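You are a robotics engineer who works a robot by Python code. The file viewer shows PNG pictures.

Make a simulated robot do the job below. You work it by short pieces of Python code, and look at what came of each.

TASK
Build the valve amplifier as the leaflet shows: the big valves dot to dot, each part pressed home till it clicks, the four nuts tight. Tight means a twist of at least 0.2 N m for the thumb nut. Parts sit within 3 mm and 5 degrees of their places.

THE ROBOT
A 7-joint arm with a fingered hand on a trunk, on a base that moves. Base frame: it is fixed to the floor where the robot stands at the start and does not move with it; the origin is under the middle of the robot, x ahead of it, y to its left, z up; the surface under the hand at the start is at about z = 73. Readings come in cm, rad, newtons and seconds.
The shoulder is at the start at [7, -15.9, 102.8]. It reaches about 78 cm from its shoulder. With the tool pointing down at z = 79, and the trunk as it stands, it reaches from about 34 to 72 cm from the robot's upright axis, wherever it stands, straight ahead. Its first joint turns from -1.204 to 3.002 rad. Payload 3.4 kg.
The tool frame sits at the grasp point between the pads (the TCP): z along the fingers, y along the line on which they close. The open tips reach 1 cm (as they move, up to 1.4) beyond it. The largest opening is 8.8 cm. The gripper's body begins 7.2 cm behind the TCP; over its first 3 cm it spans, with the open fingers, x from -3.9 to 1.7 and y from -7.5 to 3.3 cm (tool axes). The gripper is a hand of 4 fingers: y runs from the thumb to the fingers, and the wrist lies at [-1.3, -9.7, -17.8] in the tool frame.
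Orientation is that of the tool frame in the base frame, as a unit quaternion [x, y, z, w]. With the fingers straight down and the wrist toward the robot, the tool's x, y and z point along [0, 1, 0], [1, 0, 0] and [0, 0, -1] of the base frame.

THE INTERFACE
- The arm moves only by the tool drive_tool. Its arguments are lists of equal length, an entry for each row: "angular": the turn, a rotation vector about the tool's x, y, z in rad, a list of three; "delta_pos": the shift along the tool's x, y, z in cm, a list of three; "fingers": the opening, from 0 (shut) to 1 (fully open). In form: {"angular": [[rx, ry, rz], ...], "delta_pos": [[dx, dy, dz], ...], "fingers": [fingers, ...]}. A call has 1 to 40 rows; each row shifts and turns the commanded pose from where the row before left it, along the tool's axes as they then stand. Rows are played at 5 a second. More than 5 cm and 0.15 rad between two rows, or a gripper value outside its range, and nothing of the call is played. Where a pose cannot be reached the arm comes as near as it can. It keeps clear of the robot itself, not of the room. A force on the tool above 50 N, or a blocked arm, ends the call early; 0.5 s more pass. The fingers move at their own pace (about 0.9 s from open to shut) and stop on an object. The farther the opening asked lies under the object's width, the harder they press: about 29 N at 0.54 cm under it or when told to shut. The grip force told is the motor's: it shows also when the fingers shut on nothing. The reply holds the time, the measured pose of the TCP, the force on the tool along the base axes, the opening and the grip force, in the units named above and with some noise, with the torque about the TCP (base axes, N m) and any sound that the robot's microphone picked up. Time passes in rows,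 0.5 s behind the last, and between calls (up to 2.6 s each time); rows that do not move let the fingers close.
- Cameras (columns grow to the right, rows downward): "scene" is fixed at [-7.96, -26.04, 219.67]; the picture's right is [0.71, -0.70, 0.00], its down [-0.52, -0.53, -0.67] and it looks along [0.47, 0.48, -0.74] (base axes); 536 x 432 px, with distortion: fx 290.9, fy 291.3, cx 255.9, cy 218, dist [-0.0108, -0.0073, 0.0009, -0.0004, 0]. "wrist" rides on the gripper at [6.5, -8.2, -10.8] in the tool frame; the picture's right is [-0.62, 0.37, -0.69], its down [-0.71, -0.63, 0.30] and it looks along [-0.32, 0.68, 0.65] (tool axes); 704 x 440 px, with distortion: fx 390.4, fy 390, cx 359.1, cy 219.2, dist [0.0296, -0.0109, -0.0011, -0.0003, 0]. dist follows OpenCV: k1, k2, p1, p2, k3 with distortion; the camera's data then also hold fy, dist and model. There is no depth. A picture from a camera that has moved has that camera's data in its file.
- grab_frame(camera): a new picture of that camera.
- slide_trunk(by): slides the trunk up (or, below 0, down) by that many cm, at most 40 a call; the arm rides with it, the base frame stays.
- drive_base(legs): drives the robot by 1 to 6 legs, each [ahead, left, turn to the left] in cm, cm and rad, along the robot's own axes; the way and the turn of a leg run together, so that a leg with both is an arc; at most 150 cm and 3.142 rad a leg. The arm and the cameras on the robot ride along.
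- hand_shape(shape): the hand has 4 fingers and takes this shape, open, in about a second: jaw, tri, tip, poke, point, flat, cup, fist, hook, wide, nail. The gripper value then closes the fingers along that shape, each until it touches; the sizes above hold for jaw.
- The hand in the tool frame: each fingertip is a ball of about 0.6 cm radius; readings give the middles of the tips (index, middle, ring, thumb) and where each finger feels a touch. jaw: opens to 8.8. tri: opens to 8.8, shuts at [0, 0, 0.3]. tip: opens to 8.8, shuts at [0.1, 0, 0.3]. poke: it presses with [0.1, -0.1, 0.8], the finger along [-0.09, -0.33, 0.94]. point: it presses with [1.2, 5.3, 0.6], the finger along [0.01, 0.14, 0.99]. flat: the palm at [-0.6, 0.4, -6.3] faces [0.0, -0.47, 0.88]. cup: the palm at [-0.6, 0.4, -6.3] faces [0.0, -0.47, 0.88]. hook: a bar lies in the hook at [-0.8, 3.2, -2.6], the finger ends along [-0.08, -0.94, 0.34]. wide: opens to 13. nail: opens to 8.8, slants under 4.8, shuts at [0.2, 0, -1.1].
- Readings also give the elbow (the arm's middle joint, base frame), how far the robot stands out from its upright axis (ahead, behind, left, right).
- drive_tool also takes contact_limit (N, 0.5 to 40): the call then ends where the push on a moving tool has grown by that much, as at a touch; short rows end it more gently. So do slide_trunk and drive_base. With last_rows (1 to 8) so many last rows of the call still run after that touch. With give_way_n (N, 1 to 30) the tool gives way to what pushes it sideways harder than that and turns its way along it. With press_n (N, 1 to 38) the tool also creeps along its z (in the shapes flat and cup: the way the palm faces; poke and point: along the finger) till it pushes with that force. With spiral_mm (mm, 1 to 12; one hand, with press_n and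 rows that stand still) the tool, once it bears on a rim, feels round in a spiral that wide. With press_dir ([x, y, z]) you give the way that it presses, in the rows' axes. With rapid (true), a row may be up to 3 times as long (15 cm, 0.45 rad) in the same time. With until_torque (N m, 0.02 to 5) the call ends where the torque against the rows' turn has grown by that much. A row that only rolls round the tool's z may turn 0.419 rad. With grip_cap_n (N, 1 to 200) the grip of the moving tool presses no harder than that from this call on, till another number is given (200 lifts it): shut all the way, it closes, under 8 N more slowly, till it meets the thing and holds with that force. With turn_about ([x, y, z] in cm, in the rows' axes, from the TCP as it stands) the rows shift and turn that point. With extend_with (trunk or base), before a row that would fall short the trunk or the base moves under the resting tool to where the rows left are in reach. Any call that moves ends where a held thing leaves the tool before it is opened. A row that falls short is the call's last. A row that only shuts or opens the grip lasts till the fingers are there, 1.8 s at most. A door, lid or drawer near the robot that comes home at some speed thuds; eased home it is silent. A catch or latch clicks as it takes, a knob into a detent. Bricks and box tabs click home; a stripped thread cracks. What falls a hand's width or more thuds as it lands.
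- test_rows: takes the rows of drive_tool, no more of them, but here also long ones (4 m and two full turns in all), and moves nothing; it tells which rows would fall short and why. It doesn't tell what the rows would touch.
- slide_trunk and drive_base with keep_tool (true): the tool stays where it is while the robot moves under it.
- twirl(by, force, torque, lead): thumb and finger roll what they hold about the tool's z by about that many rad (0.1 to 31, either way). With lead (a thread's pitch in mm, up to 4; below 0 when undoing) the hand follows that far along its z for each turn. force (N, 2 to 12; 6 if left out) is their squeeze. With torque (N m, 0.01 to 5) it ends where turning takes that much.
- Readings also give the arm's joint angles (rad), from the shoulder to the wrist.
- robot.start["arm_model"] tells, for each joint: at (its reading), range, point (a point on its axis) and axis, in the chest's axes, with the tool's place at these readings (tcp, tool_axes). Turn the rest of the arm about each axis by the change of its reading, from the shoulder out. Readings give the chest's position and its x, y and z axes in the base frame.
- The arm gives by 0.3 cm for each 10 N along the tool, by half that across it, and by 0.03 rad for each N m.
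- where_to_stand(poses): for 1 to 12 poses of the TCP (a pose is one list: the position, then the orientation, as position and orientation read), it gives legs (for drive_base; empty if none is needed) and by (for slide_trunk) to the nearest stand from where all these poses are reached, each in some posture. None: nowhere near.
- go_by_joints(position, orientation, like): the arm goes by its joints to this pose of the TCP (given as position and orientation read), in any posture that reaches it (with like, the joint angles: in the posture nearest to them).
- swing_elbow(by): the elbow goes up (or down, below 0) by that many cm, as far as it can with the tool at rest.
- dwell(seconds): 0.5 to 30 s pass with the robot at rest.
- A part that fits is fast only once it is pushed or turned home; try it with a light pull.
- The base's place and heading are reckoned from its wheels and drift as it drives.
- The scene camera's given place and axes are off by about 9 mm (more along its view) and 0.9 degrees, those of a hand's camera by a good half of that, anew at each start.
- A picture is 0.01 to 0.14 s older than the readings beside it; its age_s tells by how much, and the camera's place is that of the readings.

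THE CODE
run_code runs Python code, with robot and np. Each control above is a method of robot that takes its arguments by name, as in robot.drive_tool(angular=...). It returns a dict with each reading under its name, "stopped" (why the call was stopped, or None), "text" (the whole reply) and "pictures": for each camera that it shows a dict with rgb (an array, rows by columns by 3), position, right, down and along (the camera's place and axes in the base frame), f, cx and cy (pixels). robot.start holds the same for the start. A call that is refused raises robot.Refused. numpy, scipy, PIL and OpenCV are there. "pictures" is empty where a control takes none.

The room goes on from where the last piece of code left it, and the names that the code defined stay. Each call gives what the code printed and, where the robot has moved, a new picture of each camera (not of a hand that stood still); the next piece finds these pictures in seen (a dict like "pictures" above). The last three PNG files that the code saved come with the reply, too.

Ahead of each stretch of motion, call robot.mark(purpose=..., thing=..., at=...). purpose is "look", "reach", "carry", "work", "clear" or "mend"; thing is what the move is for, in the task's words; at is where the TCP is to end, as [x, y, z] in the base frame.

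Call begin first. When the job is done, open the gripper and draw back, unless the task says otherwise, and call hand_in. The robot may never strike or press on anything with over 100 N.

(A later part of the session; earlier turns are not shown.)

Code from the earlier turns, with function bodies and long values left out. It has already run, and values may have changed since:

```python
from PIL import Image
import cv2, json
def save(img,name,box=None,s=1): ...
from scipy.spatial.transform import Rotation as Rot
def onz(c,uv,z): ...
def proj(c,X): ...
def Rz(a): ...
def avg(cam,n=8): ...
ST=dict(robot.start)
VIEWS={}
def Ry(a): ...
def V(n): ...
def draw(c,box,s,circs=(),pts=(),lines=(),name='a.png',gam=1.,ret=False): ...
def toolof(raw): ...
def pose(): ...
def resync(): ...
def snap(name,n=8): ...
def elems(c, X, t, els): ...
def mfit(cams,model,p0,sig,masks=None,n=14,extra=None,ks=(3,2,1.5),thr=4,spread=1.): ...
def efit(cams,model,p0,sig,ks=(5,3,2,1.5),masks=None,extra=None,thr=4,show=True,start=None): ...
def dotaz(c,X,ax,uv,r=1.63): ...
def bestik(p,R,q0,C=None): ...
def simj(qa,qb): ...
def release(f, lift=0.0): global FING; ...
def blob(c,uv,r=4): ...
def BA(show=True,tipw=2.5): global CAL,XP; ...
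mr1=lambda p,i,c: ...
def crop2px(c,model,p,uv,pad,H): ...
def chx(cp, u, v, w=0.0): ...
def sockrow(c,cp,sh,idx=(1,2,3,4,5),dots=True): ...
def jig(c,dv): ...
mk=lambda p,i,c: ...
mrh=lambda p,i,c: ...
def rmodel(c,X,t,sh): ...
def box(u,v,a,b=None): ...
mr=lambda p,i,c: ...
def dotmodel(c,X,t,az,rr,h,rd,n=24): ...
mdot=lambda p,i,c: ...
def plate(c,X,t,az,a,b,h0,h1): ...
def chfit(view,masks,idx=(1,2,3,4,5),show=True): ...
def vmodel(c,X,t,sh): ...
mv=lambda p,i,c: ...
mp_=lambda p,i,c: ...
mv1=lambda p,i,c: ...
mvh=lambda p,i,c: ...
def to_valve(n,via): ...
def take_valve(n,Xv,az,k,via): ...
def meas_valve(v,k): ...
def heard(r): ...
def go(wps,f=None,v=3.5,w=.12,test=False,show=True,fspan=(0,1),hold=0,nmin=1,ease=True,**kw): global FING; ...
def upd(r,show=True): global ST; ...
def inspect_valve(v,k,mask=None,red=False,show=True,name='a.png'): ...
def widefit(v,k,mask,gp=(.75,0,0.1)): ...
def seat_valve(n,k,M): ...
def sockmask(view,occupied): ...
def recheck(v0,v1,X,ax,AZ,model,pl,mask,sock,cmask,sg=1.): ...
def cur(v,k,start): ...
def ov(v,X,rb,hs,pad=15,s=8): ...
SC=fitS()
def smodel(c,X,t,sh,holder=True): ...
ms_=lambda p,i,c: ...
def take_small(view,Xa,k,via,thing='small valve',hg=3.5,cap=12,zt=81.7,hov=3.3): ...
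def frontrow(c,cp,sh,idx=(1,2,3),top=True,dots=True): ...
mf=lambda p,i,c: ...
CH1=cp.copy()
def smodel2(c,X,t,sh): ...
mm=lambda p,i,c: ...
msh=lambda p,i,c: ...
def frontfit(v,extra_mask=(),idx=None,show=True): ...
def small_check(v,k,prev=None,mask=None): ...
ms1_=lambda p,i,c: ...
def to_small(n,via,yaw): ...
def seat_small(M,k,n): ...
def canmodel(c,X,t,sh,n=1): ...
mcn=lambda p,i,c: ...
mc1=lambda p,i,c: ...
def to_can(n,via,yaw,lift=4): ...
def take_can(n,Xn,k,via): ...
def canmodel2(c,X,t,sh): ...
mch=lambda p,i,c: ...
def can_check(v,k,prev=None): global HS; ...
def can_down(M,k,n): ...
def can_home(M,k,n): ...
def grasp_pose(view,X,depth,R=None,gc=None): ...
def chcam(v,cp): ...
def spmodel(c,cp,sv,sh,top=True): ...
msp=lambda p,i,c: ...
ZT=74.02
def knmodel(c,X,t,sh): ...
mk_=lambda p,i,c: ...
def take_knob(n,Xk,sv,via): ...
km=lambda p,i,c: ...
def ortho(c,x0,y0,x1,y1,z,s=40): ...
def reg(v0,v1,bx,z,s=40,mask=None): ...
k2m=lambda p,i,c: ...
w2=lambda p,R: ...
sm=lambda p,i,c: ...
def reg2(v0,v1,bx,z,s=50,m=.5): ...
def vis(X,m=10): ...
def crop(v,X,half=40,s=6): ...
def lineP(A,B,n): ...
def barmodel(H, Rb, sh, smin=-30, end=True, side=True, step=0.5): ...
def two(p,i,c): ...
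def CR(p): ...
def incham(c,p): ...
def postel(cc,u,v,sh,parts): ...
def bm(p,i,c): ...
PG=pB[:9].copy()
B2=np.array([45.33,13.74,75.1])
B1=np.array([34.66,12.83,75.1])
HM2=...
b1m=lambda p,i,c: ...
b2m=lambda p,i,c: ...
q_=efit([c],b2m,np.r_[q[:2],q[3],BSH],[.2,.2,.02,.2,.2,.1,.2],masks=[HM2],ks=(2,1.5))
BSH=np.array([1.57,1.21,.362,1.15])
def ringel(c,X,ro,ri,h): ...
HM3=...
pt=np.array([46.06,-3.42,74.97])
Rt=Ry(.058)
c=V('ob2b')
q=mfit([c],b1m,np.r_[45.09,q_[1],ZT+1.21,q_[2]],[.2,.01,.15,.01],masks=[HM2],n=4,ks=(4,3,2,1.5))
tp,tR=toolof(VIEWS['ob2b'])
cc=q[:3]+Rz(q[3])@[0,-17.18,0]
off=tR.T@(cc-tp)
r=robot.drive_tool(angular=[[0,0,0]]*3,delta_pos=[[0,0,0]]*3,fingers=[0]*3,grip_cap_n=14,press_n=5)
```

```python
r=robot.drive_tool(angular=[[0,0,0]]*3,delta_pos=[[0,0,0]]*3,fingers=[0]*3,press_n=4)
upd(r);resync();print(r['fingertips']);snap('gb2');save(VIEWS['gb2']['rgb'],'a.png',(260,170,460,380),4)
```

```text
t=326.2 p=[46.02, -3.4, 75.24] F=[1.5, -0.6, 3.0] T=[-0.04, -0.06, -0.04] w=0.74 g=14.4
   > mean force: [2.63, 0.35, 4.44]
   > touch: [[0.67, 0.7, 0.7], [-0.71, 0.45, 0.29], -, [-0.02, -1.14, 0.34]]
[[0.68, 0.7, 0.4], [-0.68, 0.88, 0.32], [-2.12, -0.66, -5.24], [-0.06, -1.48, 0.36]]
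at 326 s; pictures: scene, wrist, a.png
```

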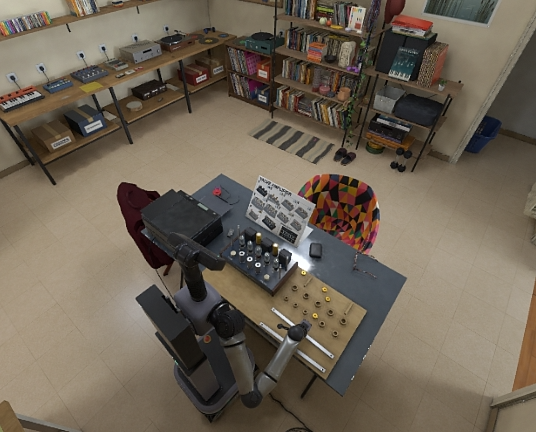

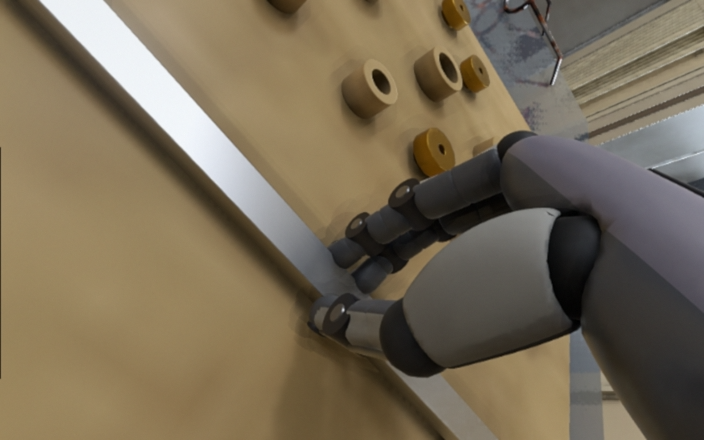

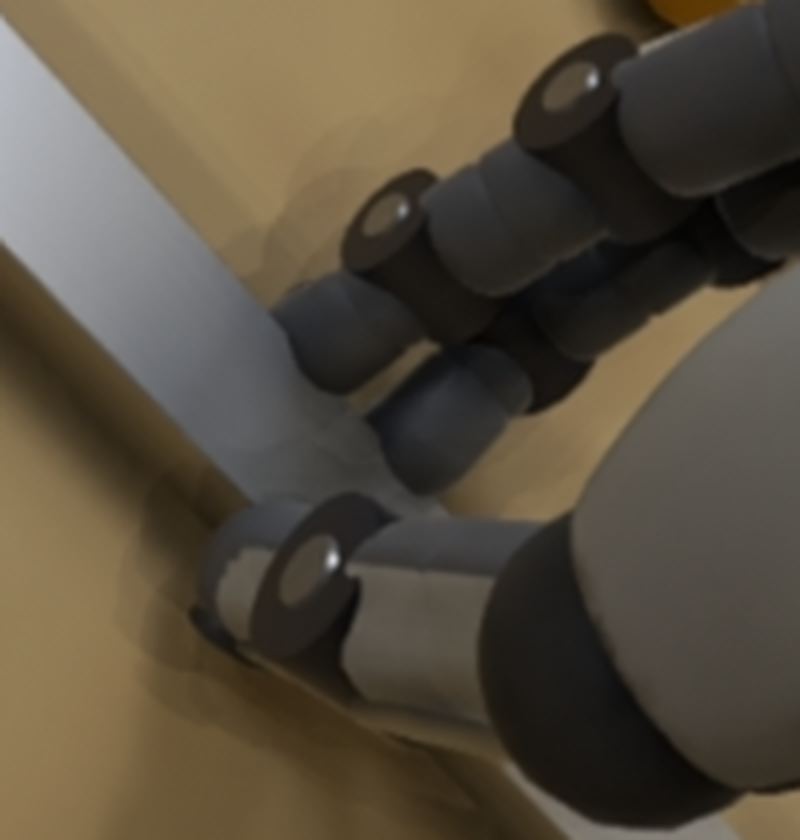

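```python
FE={'s1':(53.93,13.5),'s2':(54.55,7.48),'s3':(55.1,1.48),'r1':(61.61,14.1),'r2':(62.5,6.81),'r3':(63.13,-.49),'n1':(72.69,16.39),'n2':(72.52,1.67),'n3':(69.07,-2.89),'n4':(56.9,-3.6)}
ims=[]
for v in ['Hk1','gk1','Hk2','gk2','Hb2','gb2']:
    c=V(v);im=c['rgb'].copy()
    for k,x in FE.items():
        u=proj(c,np.r_[x,75.6]);cv2.putText(im,k,(int(u[0]),int(u[1])),0,.45,(0,255,0),1)
    ims.append(im)
Image.fromarray(np.vstack([np.hstack(ims[i:i+2]) for i in (0,2,4)])).save('a.png')
s2=avg('scene',24)
def shift(a,b,u,h=7):
    x,y=int(round(u[0])),int(round(u[1]));g=lambda i:cv2.GaussianBlur(cv2.resize(i[y-h:y+h,x-h:x+h,2].astype(np.float32),None,fx=6,fy=6,interpolation=cv2.INTER_CUBIC),(0,0),3)
    M=np.eye(2,3,dtype=np.float32);cc,M=cv2.findTransformECC(g(a),g(b),M,cv2.MOTION_TRANSLATION,(3,200,1e-7),None,1);return M[:,2]/6,cc
for nm,X in [('b2L',B2),('b2R',B2+Rz(.058)@[0,-34.36,0]),('b1L',B1),('b1R',B1+Rz(.125)@[0,-34.36,0])]:
    u=proj(SC,X);d,cc=shift(SC['rgb'],s2['rgb'],u);print(nm,u,d,round(cc,3),Rz(-.058)@(onz(SC,u+d,75.2)-onz(SC,u,75.2)))
```

```text
b2L [274.39 308.07] [-1.36  1.35] 0.99 [-1.04  0.07  0.  ]
b2R [331.09 353.61] [-1.07  1.45] 0.978 [-0.89  0.03  0.  ]
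b1L [261.48 323.66] [-0.11  0.03] 0.995 [-0.05  0.03  0.  ]
b1R [321.68 368.53] [-0.03  0.12] 0.995 [-0.05 -0.02  0.  ]
at 326 s; pictures: a.png
```

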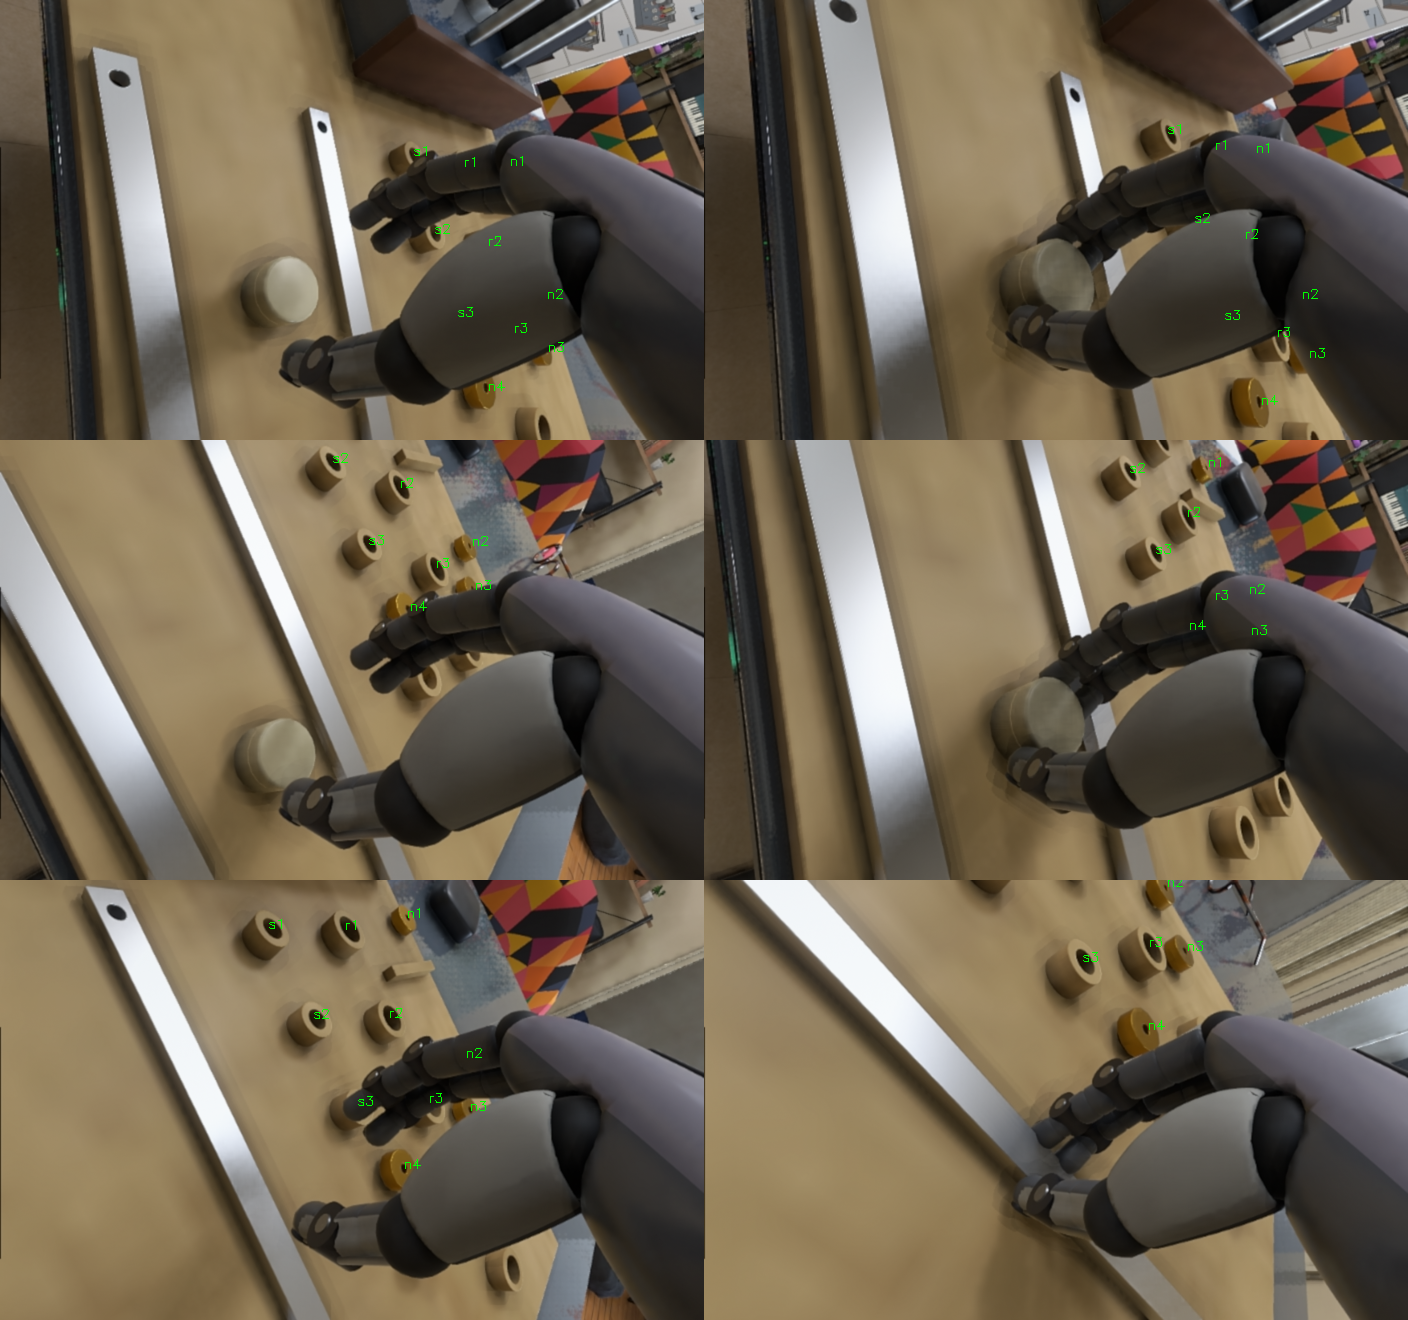

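```python
FK=list(FE)
VIS={'Hk1':(['n4'],[1,2]),'gk1':(['s1','n4'],[1,2]),'Hk2':(['s2','s3','r2','r3','n2'],[1,2]),'gk2':(['s2','s3','r2'],[1,2]),
     'Hb2':(['s1','s2','r1','r2','n1','n4'],[2]),'ob2':(['s3','r3','n2','n3'],[2]),'gb2':(['s3','r3','n2','n3','n4'],[])}
VK=list(VIS);cams=[V(k) for k in VK]
HAND=np.array([[340,215],[370,183],[420,153],[500,128],[704,100],[704,440],[560,440],[545,352],[450,390],[410,412],[330,410],[270,375],[275,335],[315,290],[380,300],[410,285],[410,262],[365,280]],float)
KN1=np.array([[230,250],[400,230],[400,340],[230,360]],float)
MK=[[HAND,KN1]]*4+[[HAND]]*3
def fel(cc,k,xy,S_):
    ro,ri,h=S_[{'s':0,'r':1,'n':2}[k[0]]]
    return ringel(cc,np.r_[xy,ZT+h],ro,ri,h)
def viewT(c,d):
    # world as seen by this view = rigid correction about the camera
    R=Rot.from_rotvec(d[3:]).as_matrix();return lambda X:(X-c['position'])@R.T+c['position']+d[:3],R
def wm(p,i,c,VIS=VIS,VK=VK):
    S_=p[:9].reshape(3,3);F_=p[9:29].reshape(10,2);b=p[29:35].reshape(2,3);sh=p[35:39];d=p[39+6*i:45+6*i]
    T,R=viewT(c,d);cc=dict(c);cc['position']=c['position']-d[:3];fs,bs=VIS[VK[i]]
    L=[fel(cc,k,F_[FK.index(k)],S_) for k in fs]+[barmodel(np.r_[b[j-1][:2],ZT+sh[1]],Rz(b[j-1][2]),sh,smin=-26,step=1.) for j in bs]
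    return T(np.concatenate([l[0] for l in L])),np.concatenate([l[1] for l in L])@R.T
S0=np.array([[1.3,.7,1.6],[1.55,.95,1.6],[1.38,.28,1.35]])
# first: shapes and places from single views
def one(v,k,xy):
    c=V(v);m=lambda p,i,c:ringel(c,np.r_[p[:2],ZT+p[4]],p[2],p[3],p[4]);s=S0[{'s':0,'r':1,'n':2}[k[0]]]
    print(v,k,end=' ');return mfit([c],m,np.r_[xy,s],[.3,.2,.12,.08,.15],masks=[[HAND]],n=6)
R1={k:one(v,k,FE[k]) for v,k in [('Hb2','s1'),('Hb2','s2'),('gb2','s3'),('Hb2','r1'),('Hb2','r2'),('gb2','r3'),('Hb2','n1'),('gb2','n2'),('gb2','n3'),('gb2','n4')]}
```

```text
Hb2 s1 scores [6.29 6.29 6.29 6.29 6.29 5.46]
fit [54.178, 13.467, 1.165, 0.655, 1.666] sd [0.019, 0.014, 0.008, 0.009, 0.021] n [50] med px 0.1
Hb2 s2 scores [6.25 6.25 6.25 6.25 6.25 6.25]
fit [54.715, 7.415, 1.175, 0.652, 1.657] sd [0.022, 0.01, 0.008, 0.01, 0.023] n [50] med px 0.13
gb2 s3 scores [5.93 5.93 5.93 5.93 5.93 4.62]
fit [55.217, 1.402, 1.179, 0.651, 1.643] sd [0.022, 0.005, 0.007, 0.009, 0.015] n [49] med px 0.14
Hb2 r1 scores [5.45 5.39 5.37 5.37 5.32 5.28]
fit [62.174, 14.153, 1.578, 0.955, 1.302] sd [0.032, 0.017, 0.012, 0.022, 0.026] n [40] med px 0.34
Hb2 r2 scores [6.02 5.96 5.6  5.48 5.48 5.48]
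fit [62.806, 6.713, 1.053, 1.028, 1.69] sd [0.038, 0.013, 0.013, 0.013, 0.026] n [42] med px 0.14
gb2 r3 scores [6.43 6.43 6.43 6.43 6.43 6.43]
fit [63.467, -0.695, 1.566, 1.027, 1.643] sd [0.034, 0.009, 0.01, 0.013, 0.015] n [47] med px 0.14
Hb2 n1 scores [6.91 6.91 6.91 6.91 6.91 6.9 ]
fit [72.733, 16.41, 1.309, 0.294, 1.597] sd [0.045, 0.021, 0.014, 0.019, 0.024] n [50] med px 0.21
gb2 n2 scores [5.79 5.72 5.71 5.71 5.71 5.71]
fit [72.391, 1.646, 1.242, 0.282, 1.497] sd [0.058, 0.017, 0.021, 0.02, 0.02] n [39] med px 0.23
gb2 n3 scores [7.02 7.02 6.99 6.98 6.98 6.98]
fit [69.182, -2.805, 1.313, 0.274, 1.45] sd [0.056, 0.013, 0.012, 0.019, 0.02] n [49] med px 0.15
gb2 n4 scores [6.48 6.48 6.47 6.47 6.47 6.47]
fit [57.159, -3.591, 1.342, 0.282, 1.386] sd [0.045, 0.042, 0.039, 0.035, 0.03] n [20] med px 0.2
at 326 s; pictures: none, as the robot has not moved
```

```python
S0=np.array([[1.175,.652,1.65],[1.57,1.03,1.65],[1.32,.28,1.42]])
F0=np.array([R1[k][:2] for k in FK]);F0[FK.index('r1')]=(61.85,14.1)
g0=np.r_[S0.ravel(),F0.ravel(),34.66,12.8,.125,45.5,13.65,.058,BSH]
HANDG=np.array([[325,250],[345,212],[400,175],[445,176],[500,128],[704,100],[704,440],[560,440],[545,352],[450,390],[410,412],[330,410],[270,375],[275,335],[315,290]],float)
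MK=[[HAND,KN1]]*4+[[HAND]]*2+[[HANDG]]
st=[];n=len(VK)
for i,k in enumerate(VK):
    f=lambda q,j,c,i=i:wm(np.r_[g0,np.zeros(6*i),q,np.zeros(6*(n-i-1))],i,c)
    print(k,end=' ');st.append(mfit([cams[i]],f,np.zeros(6),[.15,.15,.12,.003,.003,.005],n=4,ks=(4,3,2,1.5),masks=[MK[i]]))
sg=np.r_[[.05]*9,[.3]*20,[.3,.3,.02]*2,[.1]*4,np.tile([.15,.15,.12,.003,.003,.005],n)]
pW=efit(cams,wm,np.r_[g0,np.zeros(6*n)],sg,start=np.r_[g0,np.concatenate(st)],ks=(3,2,1.5,1.5),masks=MK,show=False)
print(np.round(pW[:9],3).tolist(),dict(zip(FK,np.round(pW[9:29].reshape(10,2),2).tolist())),np.round(pW[29:39],3).tolist());print(np.round(pW[39:].reshape(-1,6),3).tolist())
ims=[draw(cams[i],(240,0,520,330),2.6,[wm(pW,i,cams[i])[0]],ret=True) for i in (4,6)];Image.fromarray(np.hstack(ims)).save('a.png')
```

```text
Hk1 scores [5.36 5.35 5.35 5.35]
fit [-0.023, 0.262, -0.264, -0.004, -0.004, -0.001] sd [0.012, 0.026, 0.021, 0.001, 0.001, 0.001] n [168] med px 0.34
gk1 scores [4.59 4.53 3.93 3.88]
fit [0.117, 0.161, -0.282, -0.003, -0.006, -0.001] sd [0.008, 0.024, 0.018, 0.001, 0.001, 0.001] n [152] med px 0.53
Hk2 scores [4.52 4.52 4.52 4.52]
fit [-0.019, 0.243, -0.278, 0.0, -0.006, -0.002] sd [0.008, 0.028, 0.022, 0.001, 0.001, 0.001] n [304] med px 0.28
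gk2 scores [4.76 4.69 4.63 4.63]
fit [-0.033, 0.165, -0.244, 0.002, -0.005, 0.0] sd [0.01, 0.03, 0.023, 0.001, 0.001, 0.001] n [207] med px 0.35
Hb2 scores [5.93 5.92 5.92 5.92]
fit [0.042, 0.015, -0.028, 0.001, -0.001, -0.0] sd [0.009, 0.025, 0.016, 0.001, 0.001, 0.0] n [342] med px 0.3
ob2 scores [5.01 5.   4.99 4.99]
fit [-0.124, 0.001, -0.019, 0.001, -0.003, 0.001] sd [0.008, 0.019, 0.02, 0.001, 0.001, 0.001] n [225] med px 0.24
gb2 scores [6.28 6.28 6.28 6.28]
fit [0.016, -0.028, -0.119, 0.003, -0.004, -0.0] sd [0.024, 0.02, 0.026, 0.001, 0.001, 0.001] n [230] med px 0.21
[1.161, 0.64, 1.661, 1.562, 1.027, 1.643, 1.293, 0.267, 1.481] {'s1': [54.04, 13.45], 's2': [54.58, 7.41], 's3': [55.13, 1.42], 'r1': [62.08, 14.16], 'r2': [62.71, 6.72], 'r3': [63.4, -0.67], 'n1': [72.84, 16.51], 'n2': [72.4, 1.68], 'n3': [69.06, -2.78], 'n4': [56.94, -3.51]} [34.781, 12.806, 0.124, 45.442, 13.664, 0.057, 1.545, 1.157, 0.365, 1.153]
[[-0.14, 0.009, -0.08, 0.001, -0.003, 0.002], [-0.007, 0.0, -0.125, -0.001, -0.005, 0.001], [-0.04, 0.06, 0.075, 0.001, 0.002, -0.0], [-0.116, 0.045, -0.203, 0.002, -0.007, 0.001], [0.126, -0.008, 0.093, -0.0, 0.002, -0.0], [-0.007, 0.002, 0.063, -0.001, 0.001, 0.001], [0.074, -0.021, 0.005, 0.0, 0.0, 0.0]]
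at 326 s; pictures: a.png
```

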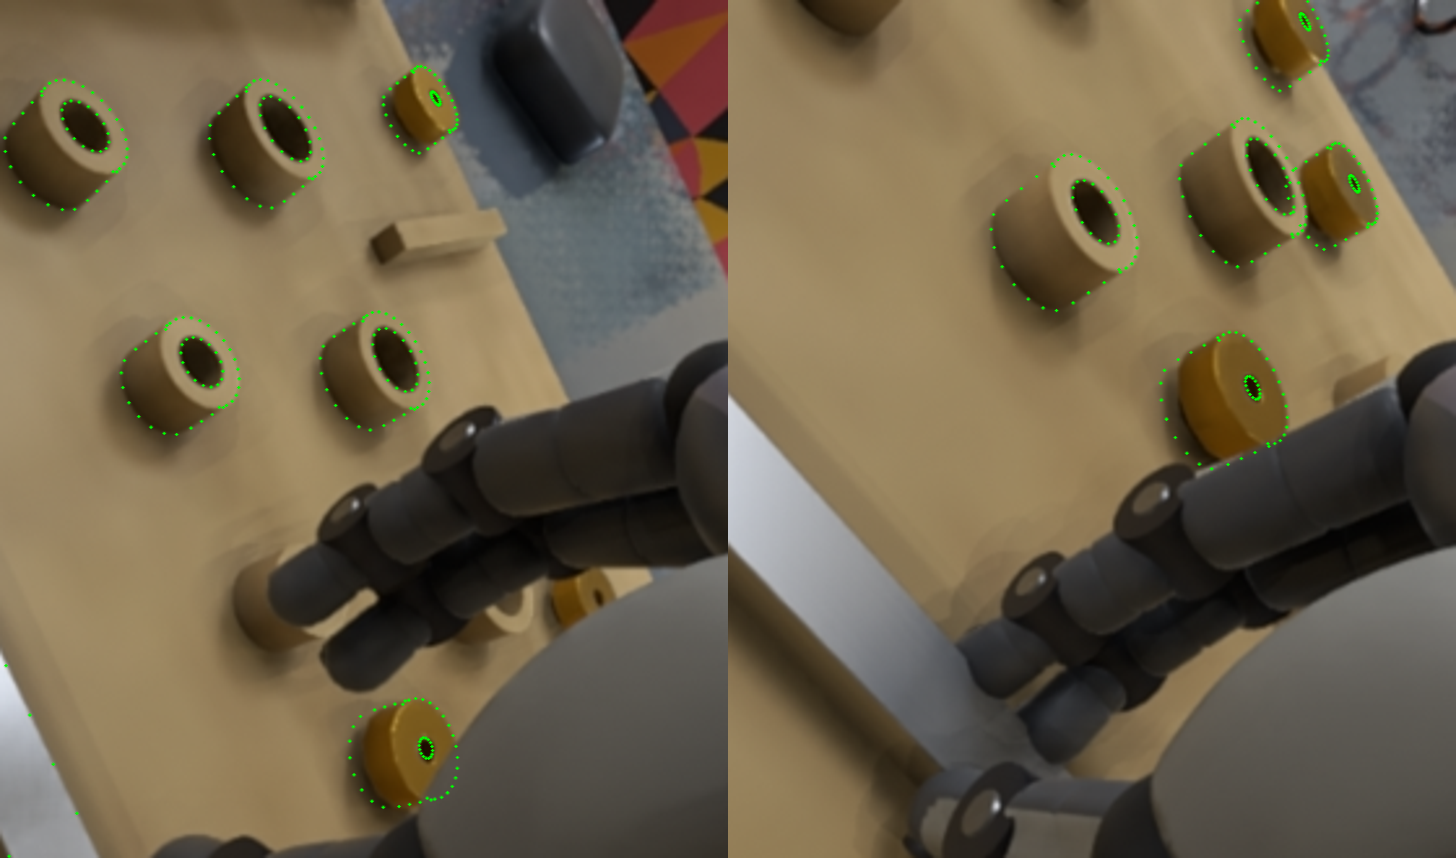

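```python
def nutel(c,X,ro,ri,th,t=(0,0)):
    # X: top centre
    return elems(c,X,t,[('c',0,ro,(1.2,2*np.pi-1.2),18),('c',0,ri,'full',12),('s',-th+.2,ro,-.2,ro,4),('c',-th,ro,(-1.2,1.2),12)])
NTH=1.0
def fel(cc,k,xy,S_):
    ro,ri,h=S_[{'s':0,'r':1,'n':2}[k[0]]]
    return nutel(cc,np.r_[xy,ZT+h],ro,ri,NTH) if k[0]=='n' else ringel(cc,np.r_[xy,ZT+h],ro,ri,h)
c=V('gb2');m=lambda p,i,c:nutel(c,np.r_[p[:2],ZT+1.48],*p[2:5]);qn=mfit([c],m,[57.0,-3.53,1.3,.27,1.],[.1,.1,.05,.05,.15],masks=[[HANDG]],n=4);NTH=qn[4]
pW=efit(cams,wm,np.r_[g0,np.zeros(6*n)],sg,start=pW,ks=(2,1.5,1.5),masks=MK,show=False)
print(np.round(pW[:9],3).tolist(),dict(zip(FK,np.round(pW[9:29].reshape(10,2),2).tolist())),np.round(pW[29:39],3).tolist());print(np.round(pW[39:].reshape(-1,6),3).tolist())
BSH=pW[35:39].copy()
T,R_=viewT(c,pW[-6:]);Hh=T(np.r_[pW[32:34],ZT+BSH[1]]+Rz(.057)@[-.95,.045,0]);print(Hh)
def bfit(v,H0,yaw0,mask,sig=(.15,.12,.01,.01,.03),show=True):
    c=V(v);R0=Rz(yaw0)
    def bp(p):
        Rb=Rz(yaw0+p[2])@Rot.from_rotvec([p[3],p[4],0]).as_matrix();C=H0+R0@[p[0],-17.18,p[1]];return C,Rb
    m=lambda p,i,c:barmodel(bp(p)[0]+bp(p)[1]@[0,17.18,0],bp(p)[1],BSH,smin=-26,end=False,step=.3)
    p=mfit([c],m,np.zeros(5),sig,masks=[mask],n=5,ks=(4,3,2,1.5))
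    if show: draw(c,(0,0,560,440),2,[m(p,0,c)[0]],name='a.png')
    return bp(p)
HMG=[np.array([[322,250],[345,205],[400,165],[500,130],[704,100],[704,440],[560,440],[470,362],[435,382],[405,378],[378,362],[340,348],[303,325],[308,296],[330,288],[345,285]],float)]
Cb,Rb=bfit('gb2',Hh,.06,HMG,sig=(.15,.05,.01,.003,.005))
tp,tR=toolof(VIEWS['gb2']);CbT=tR.T@(Cb-tp);RbT=tR.T@Rb;print(CbT,RbT.round(4).tolist())
```

```text
scores [6.66 6.66 6.66 6.66]
fit [57.004, -3.504, 1.288, 0.266, 1.003] sd [0.015, 0.008, 0.008, 0.013, 0.018] n [47] med px 0.23
[1.161, 0.64, 1.66, 1.561, 1.026, 1.641, 1.298, 0.266, 1.435] {'s1': [54.03, 13.44], 's2': [54.57, 7.41], 's3': [55.11, 1.42], 'r1': [62.07, 14.16], 'r2': [62.71, 6.72], 'r3': [63.38, -0.67], 'n1': [72.99, 16.59], 'n2': [72.55, 1.72], 'n3': [69.14, -2.78], 'n4': [57.01, -3.52]} [34.767, 12.804, 0.124, 45.43, 13.658, 0.057, 1.545, 1.157, 0.365, 1.152]
[[-0.126, 0.01, -0.082, 0.001, -0.003, 0.002], [0.004, 0.021, -0.137, -0.002, -0.006, 0.001], [-0.019, 0.056, 0.084, 0.001, 0.003, -0.0], [-0.097, 0.043, -0.202, 0.002, -0.007, 0.001], [0.145, -0.01, 0.113, -0.0, 0.003, -0.0], [0.008, 0.014, 0.044, -0.001, -0.0, 0.0], [0.062, -0.022, 0.007, 0.001, -0.0, -0.0]]
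[44.54 13.63 75.19]
scores [3.64 3.64 3.64 3.64 3.62]
fit [-0.14, 0.163, 0.002, 0.001, 0.024] sd [0.013, 0.018, 0.001, 0.002, 0.002] n [147] med px 0.38
[-0.18 -0.55 -0.08] [[-0.0108, 0.9999, 0.0009], [0.9998, 0.0108, 0.015], [0.015, 0.001, -0.9999]]
at 326 s; pictures: a.png
```

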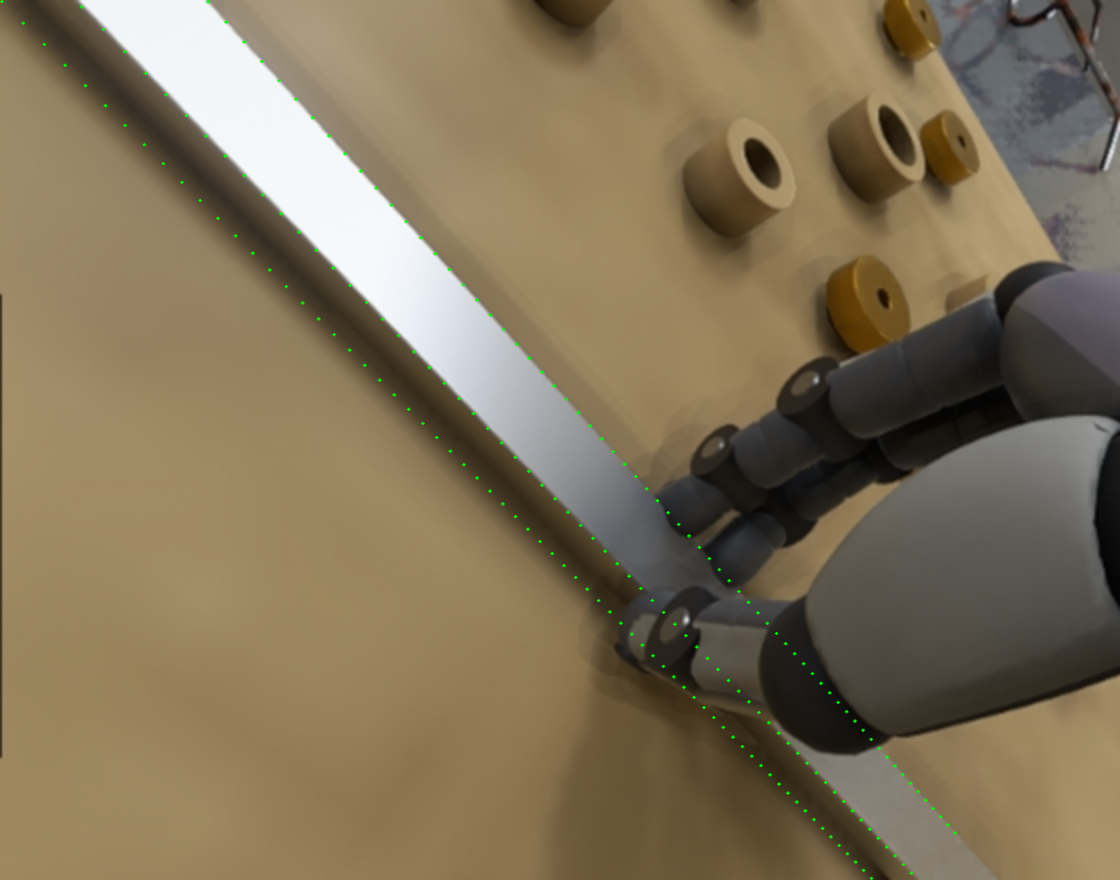

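```python
def en(v,box,s,g=.55):
    im=VIEWS[v]['rgb'][box[1]:box[3],box[0]:box[2]].astype(float);im=np.clip(im/170,0,1)**g*255
    return np.array(Image.fromarray(im.astype(np.uint8)).resize(((box[2]-box[0])*s,(box[3]-box[1])*s),Image.BICUBIC))
Image.fromarray(np.vstack([np.hstack([en('Hb2',(65,0,145,80),8),en('gk1',(325,60,405,140),8)]),np.hstack([en('gb2',(60,60,220,220),4),en('ob2',(60,60,220,220),4)])])).save('a.png')
```

```text
at 326 s; pictures: a.png
```

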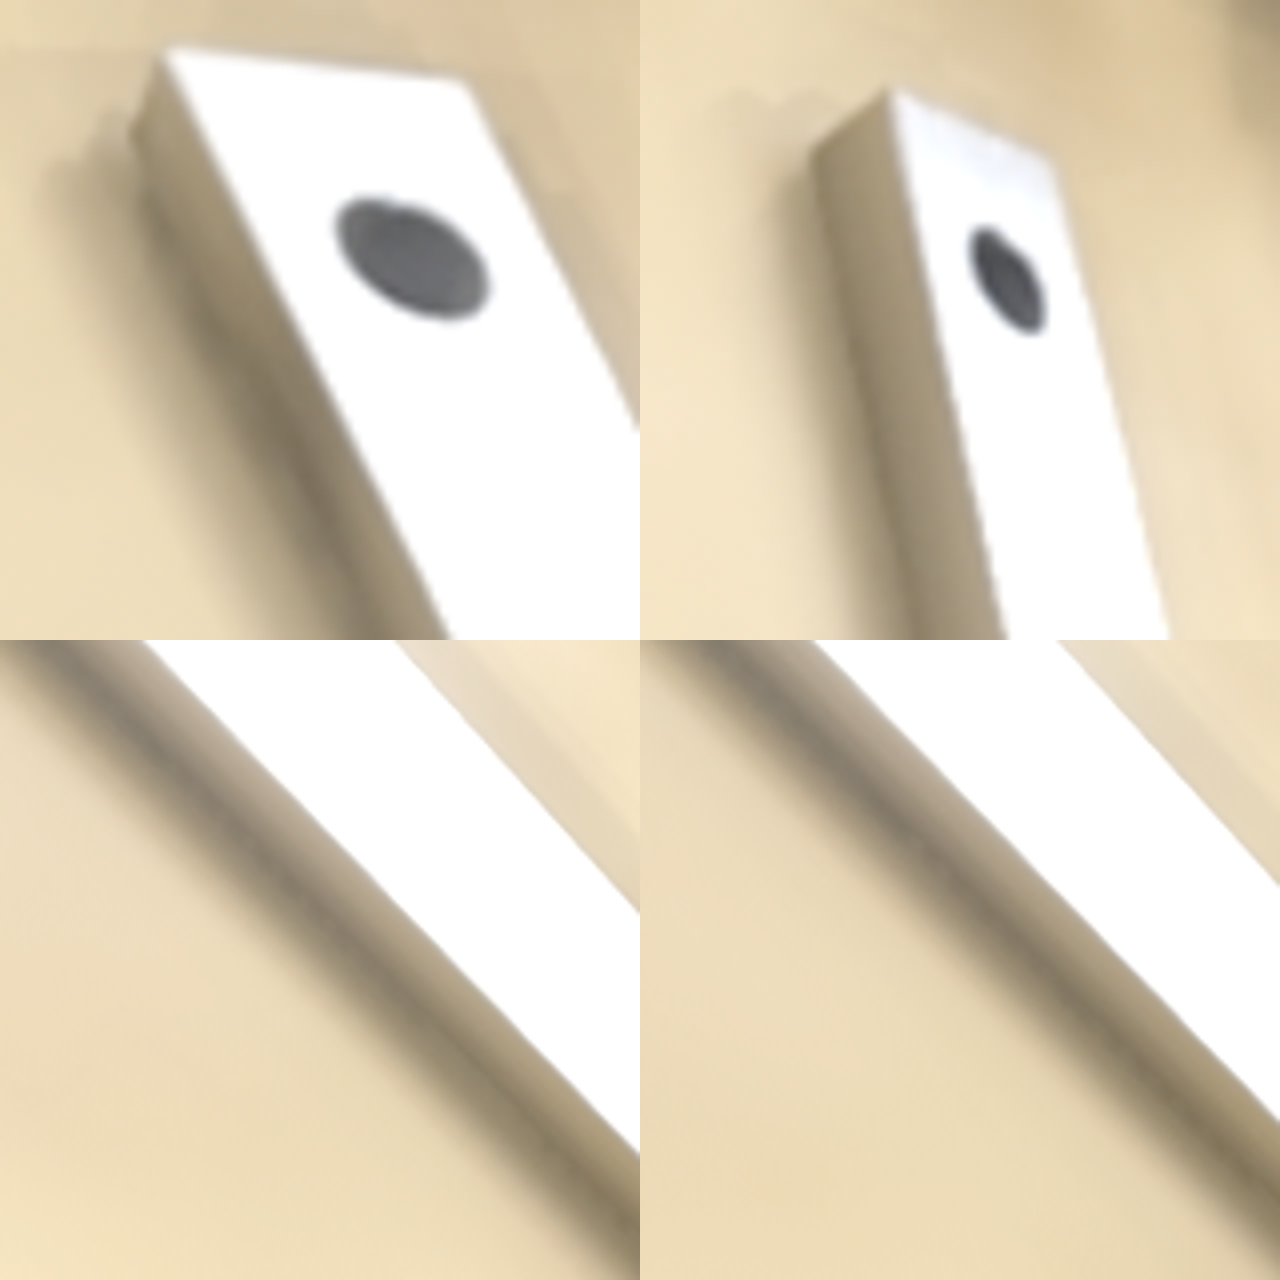

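```python
def wm(p,i,c,VIS=VIS,VK=VK):
    S_=p[:9].reshape(3,3);F_=p[9:29].reshape(10,2);b=p[29:35].reshape(2,3);sh=p[35:39];d=p[39+6*i:45+6*i]
    T,R=viewT(c,d);cc=dict(c);cc['position']=c['position']-d[:3];fs,bs=VIS[VK[i]]
    L=[fel(cc,k,F_[FK.index(k)],S_) for k in fs]+[barmodel(np.r_[b[j-1][:2],ZT+sh[1]],Rz(b[j-1][2]),sh*[1,.7,1,1],smin=-26,step=1.,side=False) for j in bs]
    return T(np.concatenate([l[0] for l in L])),np.concatenate([l[1] for l in L])@R.T
pW=efit(cams,wm,np.r_[g0,np.zeros(6*n)],sg,start=pW,ks=(2,1.5,1.5),masks=MK,show=False)
print(np.round(pW[:9],3).tolist(),dict(zip(FK,np.round(pW[9:29].reshape(10,2),2).tolist())),np.round(pW[29:39],3).tolist());print(np.round(pW[39:].reshape(-1,6),3).tolist())
for v,ut,ub in [('gk1',(356.1,70.5),(346.0,78.9)),('Hb2',(84.9,5.5),(80.8,16.1))]:
    c=V(v);A=onz(c,ut,ZT+pW[36]);ts=np.arange(.5,1.5,.01);e=[np.linalg.norm(proj(c,A-[0,0,t])-ub) for t in ts];print(v,ts[np.argmin(e)],min(e))
```

```text
[1.166, 0.641, 1.648, 1.561, 1.025, 1.642, 1.301, 0.268, 1.413] {'s1': [54.07, 13.44], 's2': [54.6, 7.42], 's3': [55.13, 1.42], 'r1': [62.06, 14.14], 'r2': [62.72, 6.73], 'r3': [63.38, -0.68], 'n1': [72.94, 16.55], 'n2': [72.59, 1.71], 'n3': [69.2, -2.8], 'n4': [57.06, -3.53]} [34.789, 12.957, 0.124, 45.669, 13.877, 0.057, 1.574, 0.868, 0.372, 1.174]
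[[-0.048, 0.058, -0.023, 0.0, 0.0, 0.001], [0.092, 0.001, 0.018, -0.001, 0.0, 0.001], [0.01, 0.102, -0.0, 0.001, 0.001, -0.0], [-0.036, 0.071, -0.022, 0.0, -0.0, 0.001], [0.02, -0.045, 0.095, 0.0, 0.0, 0.0], [0.022, 0.016, -0.02, -0.0, -0.002, 0.0], [0.033, -0.025, 0.014, 0.001, -0.0, 0.0]]
gk1 0.7800000000000002 0.38210497986469016
Hb2 0.7300000000000002 0.13589735868440359
at 326 s; pictures: none, as the robot has not moved
```

```python
BSH=np.array([1.578,.8,.372,1.174]);BTOP=ZT+.85
c=V('gb2');T,R_=viewT(c,pW[-6:]);Hh=T(np.r_[pW[32:34],BTOP]+Rz(.057)@[-.95,.045,0]);print(Hh)
def bfit(v,C0,R0,mask,sig=(.15,.12,.01,.01,.03),show=True,side=True,name='a.png'):
    c=V(v)
    def bp(p): return C0+R0@[p[0],0,p[1]],R0@Rot.from_rotvec([p[3],p[4],p[2]]).as_matrix()
    m=lambda p,i,c:barmodel(bp(p)[0]+bp(p)[1]@[0,17.18,0],bp(p)[1],BSH,smin=-26,end=False,step=.3,side=side)
    p=mfit([c],m,np.zeros(5),sig,masks=[mask],n=5,ks=(4,3,2,1.5))
    if show: draw(c,(0,0,560,440),2,[m(p,0,c)[0]],name=name)
    return bp(p)
Cb,Rb=bfit('gb2',Hh+Rz(.06)@[0,-17.18,0],Rz(.06),HMG,sig=(.15,.05,.01,.003,.005),side=False,show=False)
tp,tR=toolof(VIEWS['gb2']);CbT=tR.T@(Cb-tp);RbT=tR.T@Rb;print(CbT,RbT.round(4).tolist())
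robot.mark(purpose='carry',thing='bar',at=chx(CH1,PG[1],0,11.3).tolist())
p,R=pose();go([(p+[0,0,1.8],R)],v=.6,hold=2);snap('Lb2')
tp,tR=toolof(VIEWS['Lb2']);C_,R_=bfit('Lb2',tp+tR@CbT,tR@RbT,HMG);print(tR.T@(C_-tp),(tR.T@R_).round(4).tolist())
```

```text
[44.75 13.86 74.9 ]
scores [5.12 5.12 5.12 5.12 5.12]
fit [0.021, -0.041, -0.0, -0.002, 0.003] sd [0.019, 0.026, 0.001, 0.002, 0.003] n [91] med px 0.12
[ 0.02 -0.16  0.41] [[-0.0132, 0.9999, 0.0039], [0.9999, 0.0133, -0.0057], [-0.0057, 0.0039, -1.0]]
t=327.7 p=[45.83, -3.4, 76.89] F=[-0.2, -0.4, -1.2] T=[-0.01, 0.02, -0.01] w=0.4 g=14.2
   > mean force: [-0.1, 0.29, -0.79]
   > touch: [[0.63, 0.02, 0.4], [-0.88, 0.24, 0.63], -, [-0.57, -1.21, 0.83]]
   err [-0.19  0.   -0.15] [-0.09  0.24  0.  ] q [2.386, 2.274, 0.782, 2.299, -2.082, -1.189, 0.112]
scores [1.03 1.02 1.02 1.   0.99]
fit [-0.29, -0.162, 0.008, -0.006, 0.013] sd [0.038, 0.06, 0.004, 0.006, 0.012] n [22] med px 0.66
[ 0.02 -0.45  0.58] [[-0.0053, 0.9999, 0.0097], [1.0, 0.0053, 0.0074], [0.0074, 0.0097, -0.9999]]
at 328 s; pictures: scene, wrist, a.png
```

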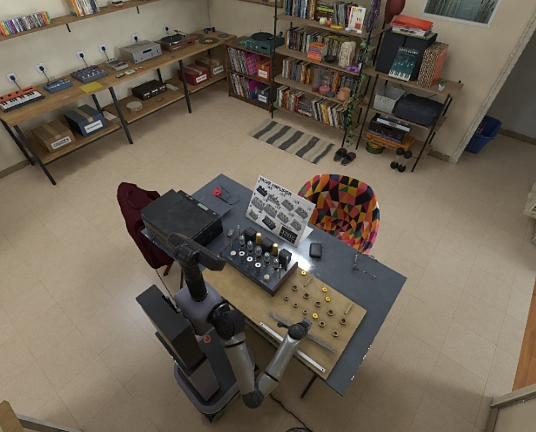

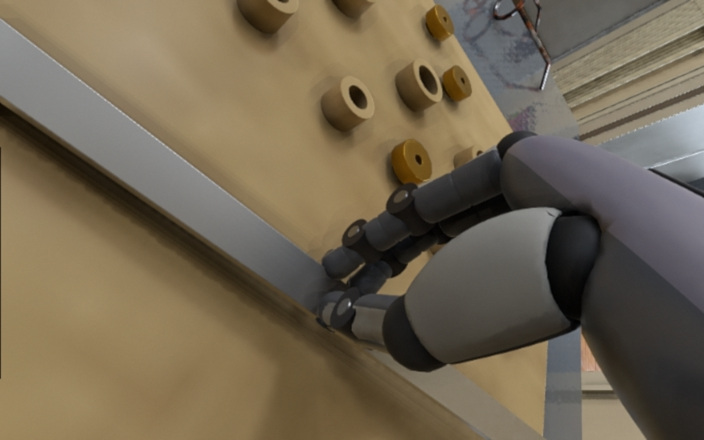

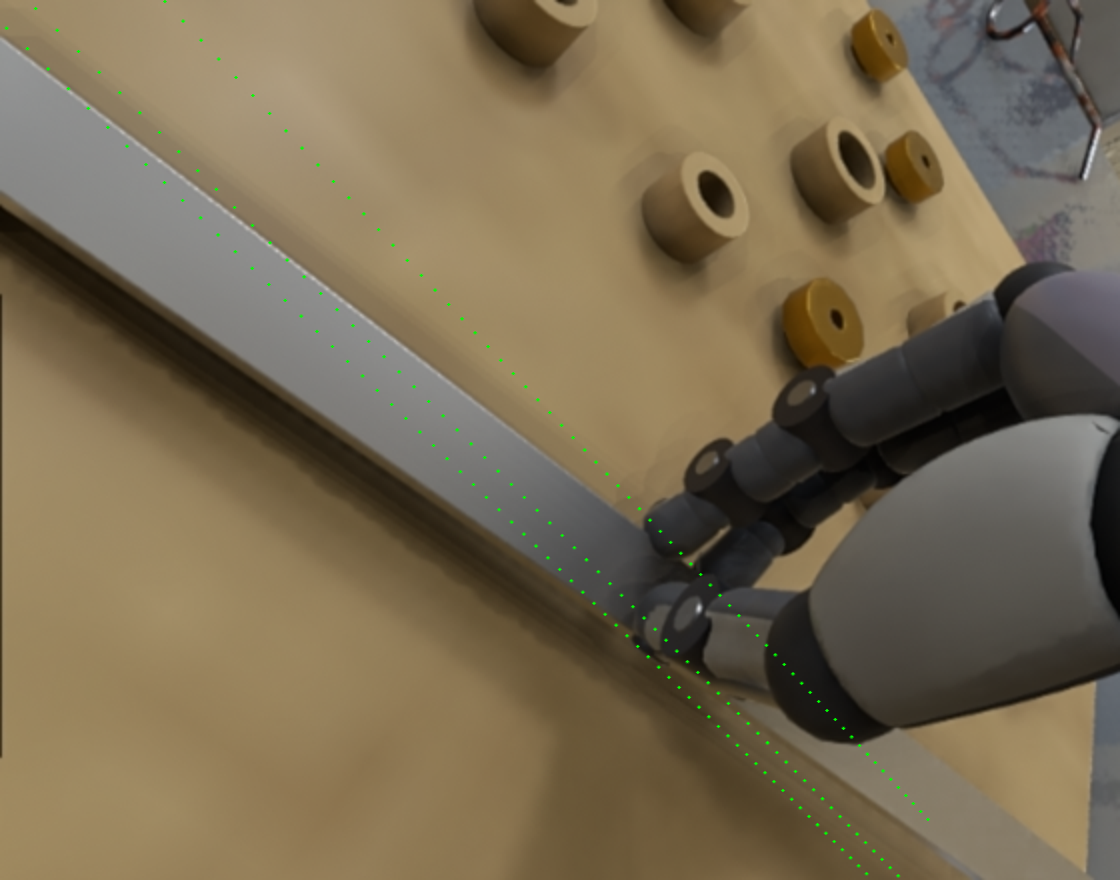

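```python
s3=avg('scene',16);save(s3['rgb'],'b.png',(250,295,345,380),8)
c=V('Lb2');tp,tR=toolof(VIEWS['Lb2'])
HMG2=[np.array([[315,262],[345,215],[400,175],[500,130],[704,100],[704,440],[560,440],[470,362],[435,376],[405,372],[378,352],[340,338],[310,325],[312,296],[330,288],[345,285]],float)]
C_,R_=bfit('Lb2',tp+tR@np.array([0,-.45,.65]),Rz(.17)@Rot.from_rotvec([.02,-.35,0]).as_matrix(),HMG2,sig=(.2,.2,.05,.04,.2),side=False)
print(C_,Rot.from_matrix(R_).as_euler('ZXY'),C_+R_@[0,17.18,0],C_+R_@[0,-17.18,0])
```

```text
scores [4.45 4.45 4.45 4.45 4.4 ]
fit [-0.154, -0.035, 0.062, -0.064, 0.01] sd [0.019, 0.122, 0.002, 0.005, 0.053] n [98] med px 0.09
[45.22 -3.35 76.22] [ 0.21 -0.06 -0.34] [41.63 13.42 75.16] [ 48.8  -20.12  77.28]
at 328 s; pictures: b.png, a.png
```

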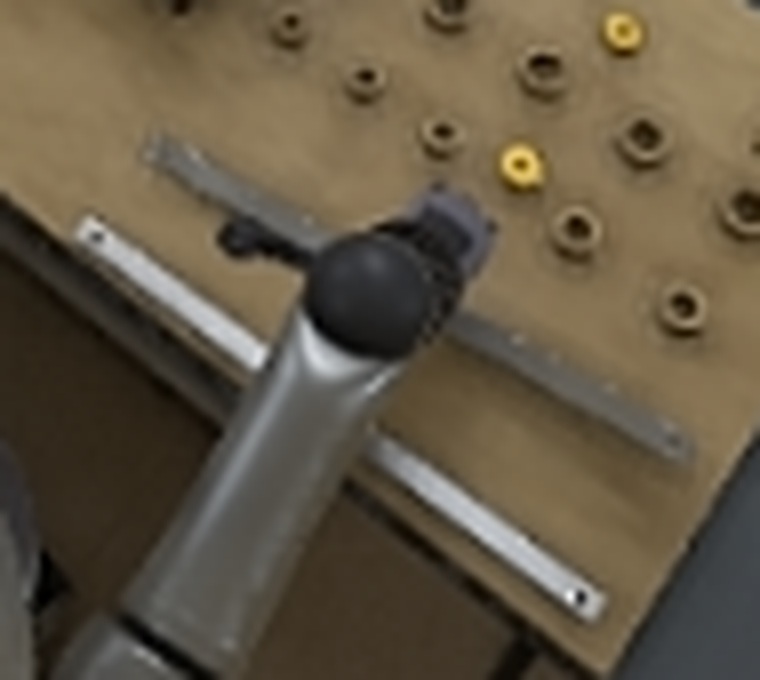

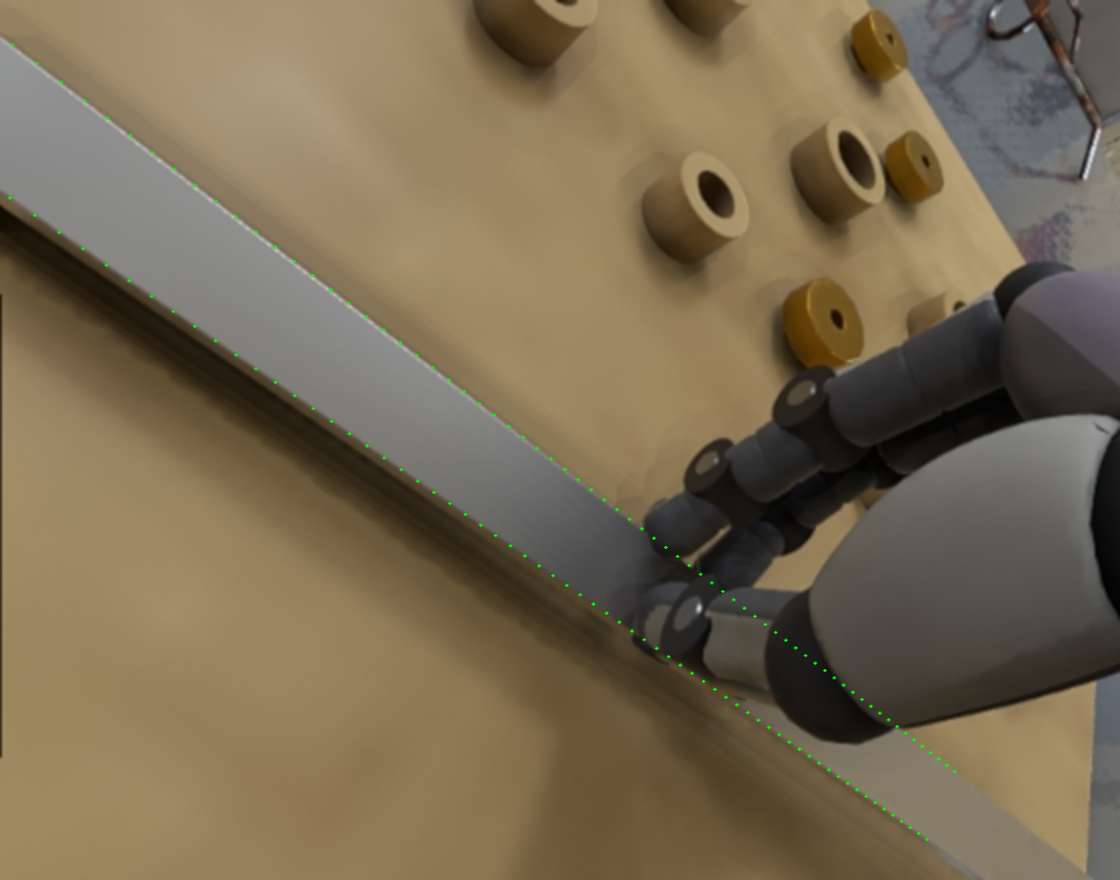

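```python
robot.mark(purpose='mend',thing='bar',at=[45.8,-3.4,75.6])
p,R=pose();go([(p-[0,0,1.35],R)],v=.35,ease=False,contact_limit=2.5)
release(.4,lift=0.)
p,R=pose()
go([(p+[0,0,1.8],R),((44.9,-.6,81.),Ry(.56))],v=2.2,w=.12)
r=robot.hand_shape(shape='nail');upd(r);resync();FING=1.;print(r['text']);snap('Hb2n')
```

```text
t=329.4 p=[45.7, -3.53, 75.71] F=[0.2, -0.4, -1.5] T=[0.05, 0.02, 0.0] w=0.39 g=14.1
   > touch: [[0.64, -0.02, 0.37], [-0.87, 0.28, 0.56], -, [-0.61, -1.17, 0.78]]
   > stopped in row 4: the force on the tool changed by as much as was asked
   err [-0.32 -0.13  0.02] [-0.01  0.32 -0.08] q [2.374, 2.283, 0.756, 2.281, -2.1, -1.152, 0.101]
   (resynced)
t=330.6 p=[45.76, -3.36, 75.74] F=[-0.5, 0.5, 0.5] T=[-0.03, -0.03, 0.01] w=3.6 g=0.0
   > mean force: [0.16, 0.04, -0.13]
t=332.5 p=[44.94, -0.69, 80.85] F=[0.3, -0.3, -0.1] T=[0.0, 0.0, 0.0] w=3.57 g=0.0
   err [ 0.04 -0.09 -0.15] [-0.21 -0.15 -0.14] q [2.382, 2.183, 0.906, 2.258, -1.656, -1.269, -0.374]
t=333.4 p=[44.94, -0.69, 80.84] F=[0.5, 0.2, 0.2] T=[0.01, 0.03, 0.01] w=7.61 g=0.0
clock: 333.4
position: [44.94, -0.69, 80.84]
orientation: [0.485, 0.874, -0.001, 0.001]
contact_force: [0.5, 0.2, 0.2]
wrist_torque: [0.01, 0.03, 0.01]
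width: 7.61
grasp_force: 0.0
shape: nail
fingertips: [[0.1, 4.91, 0.15], [-0.75, -0.38, -3.55], [-2.12, -0.63, -4.69], [-0.01, -4.89, 0.16]]
joint angles: [2.382, 2.183, 0.906, 2.258, -1.656, -1.269, -0.374]
elbow: [9.46, -9.52, 90.9]
trunk travel left (down, up): [-64.7, 19.3]
robot x, y, heading: [10.55, 30.86, 0.003]
stands out: [39.3, 25.1, 26.0, 46.9]
chest position: [10.47, 30.64, 102.46]
chest axes: [[1.0, 0.0062, 0.0003], [-0.0062, 1.0, 0.0017], [-0.0003, -0.0017, 1.0]]
at 334 s; pictures: scene, wrist
```

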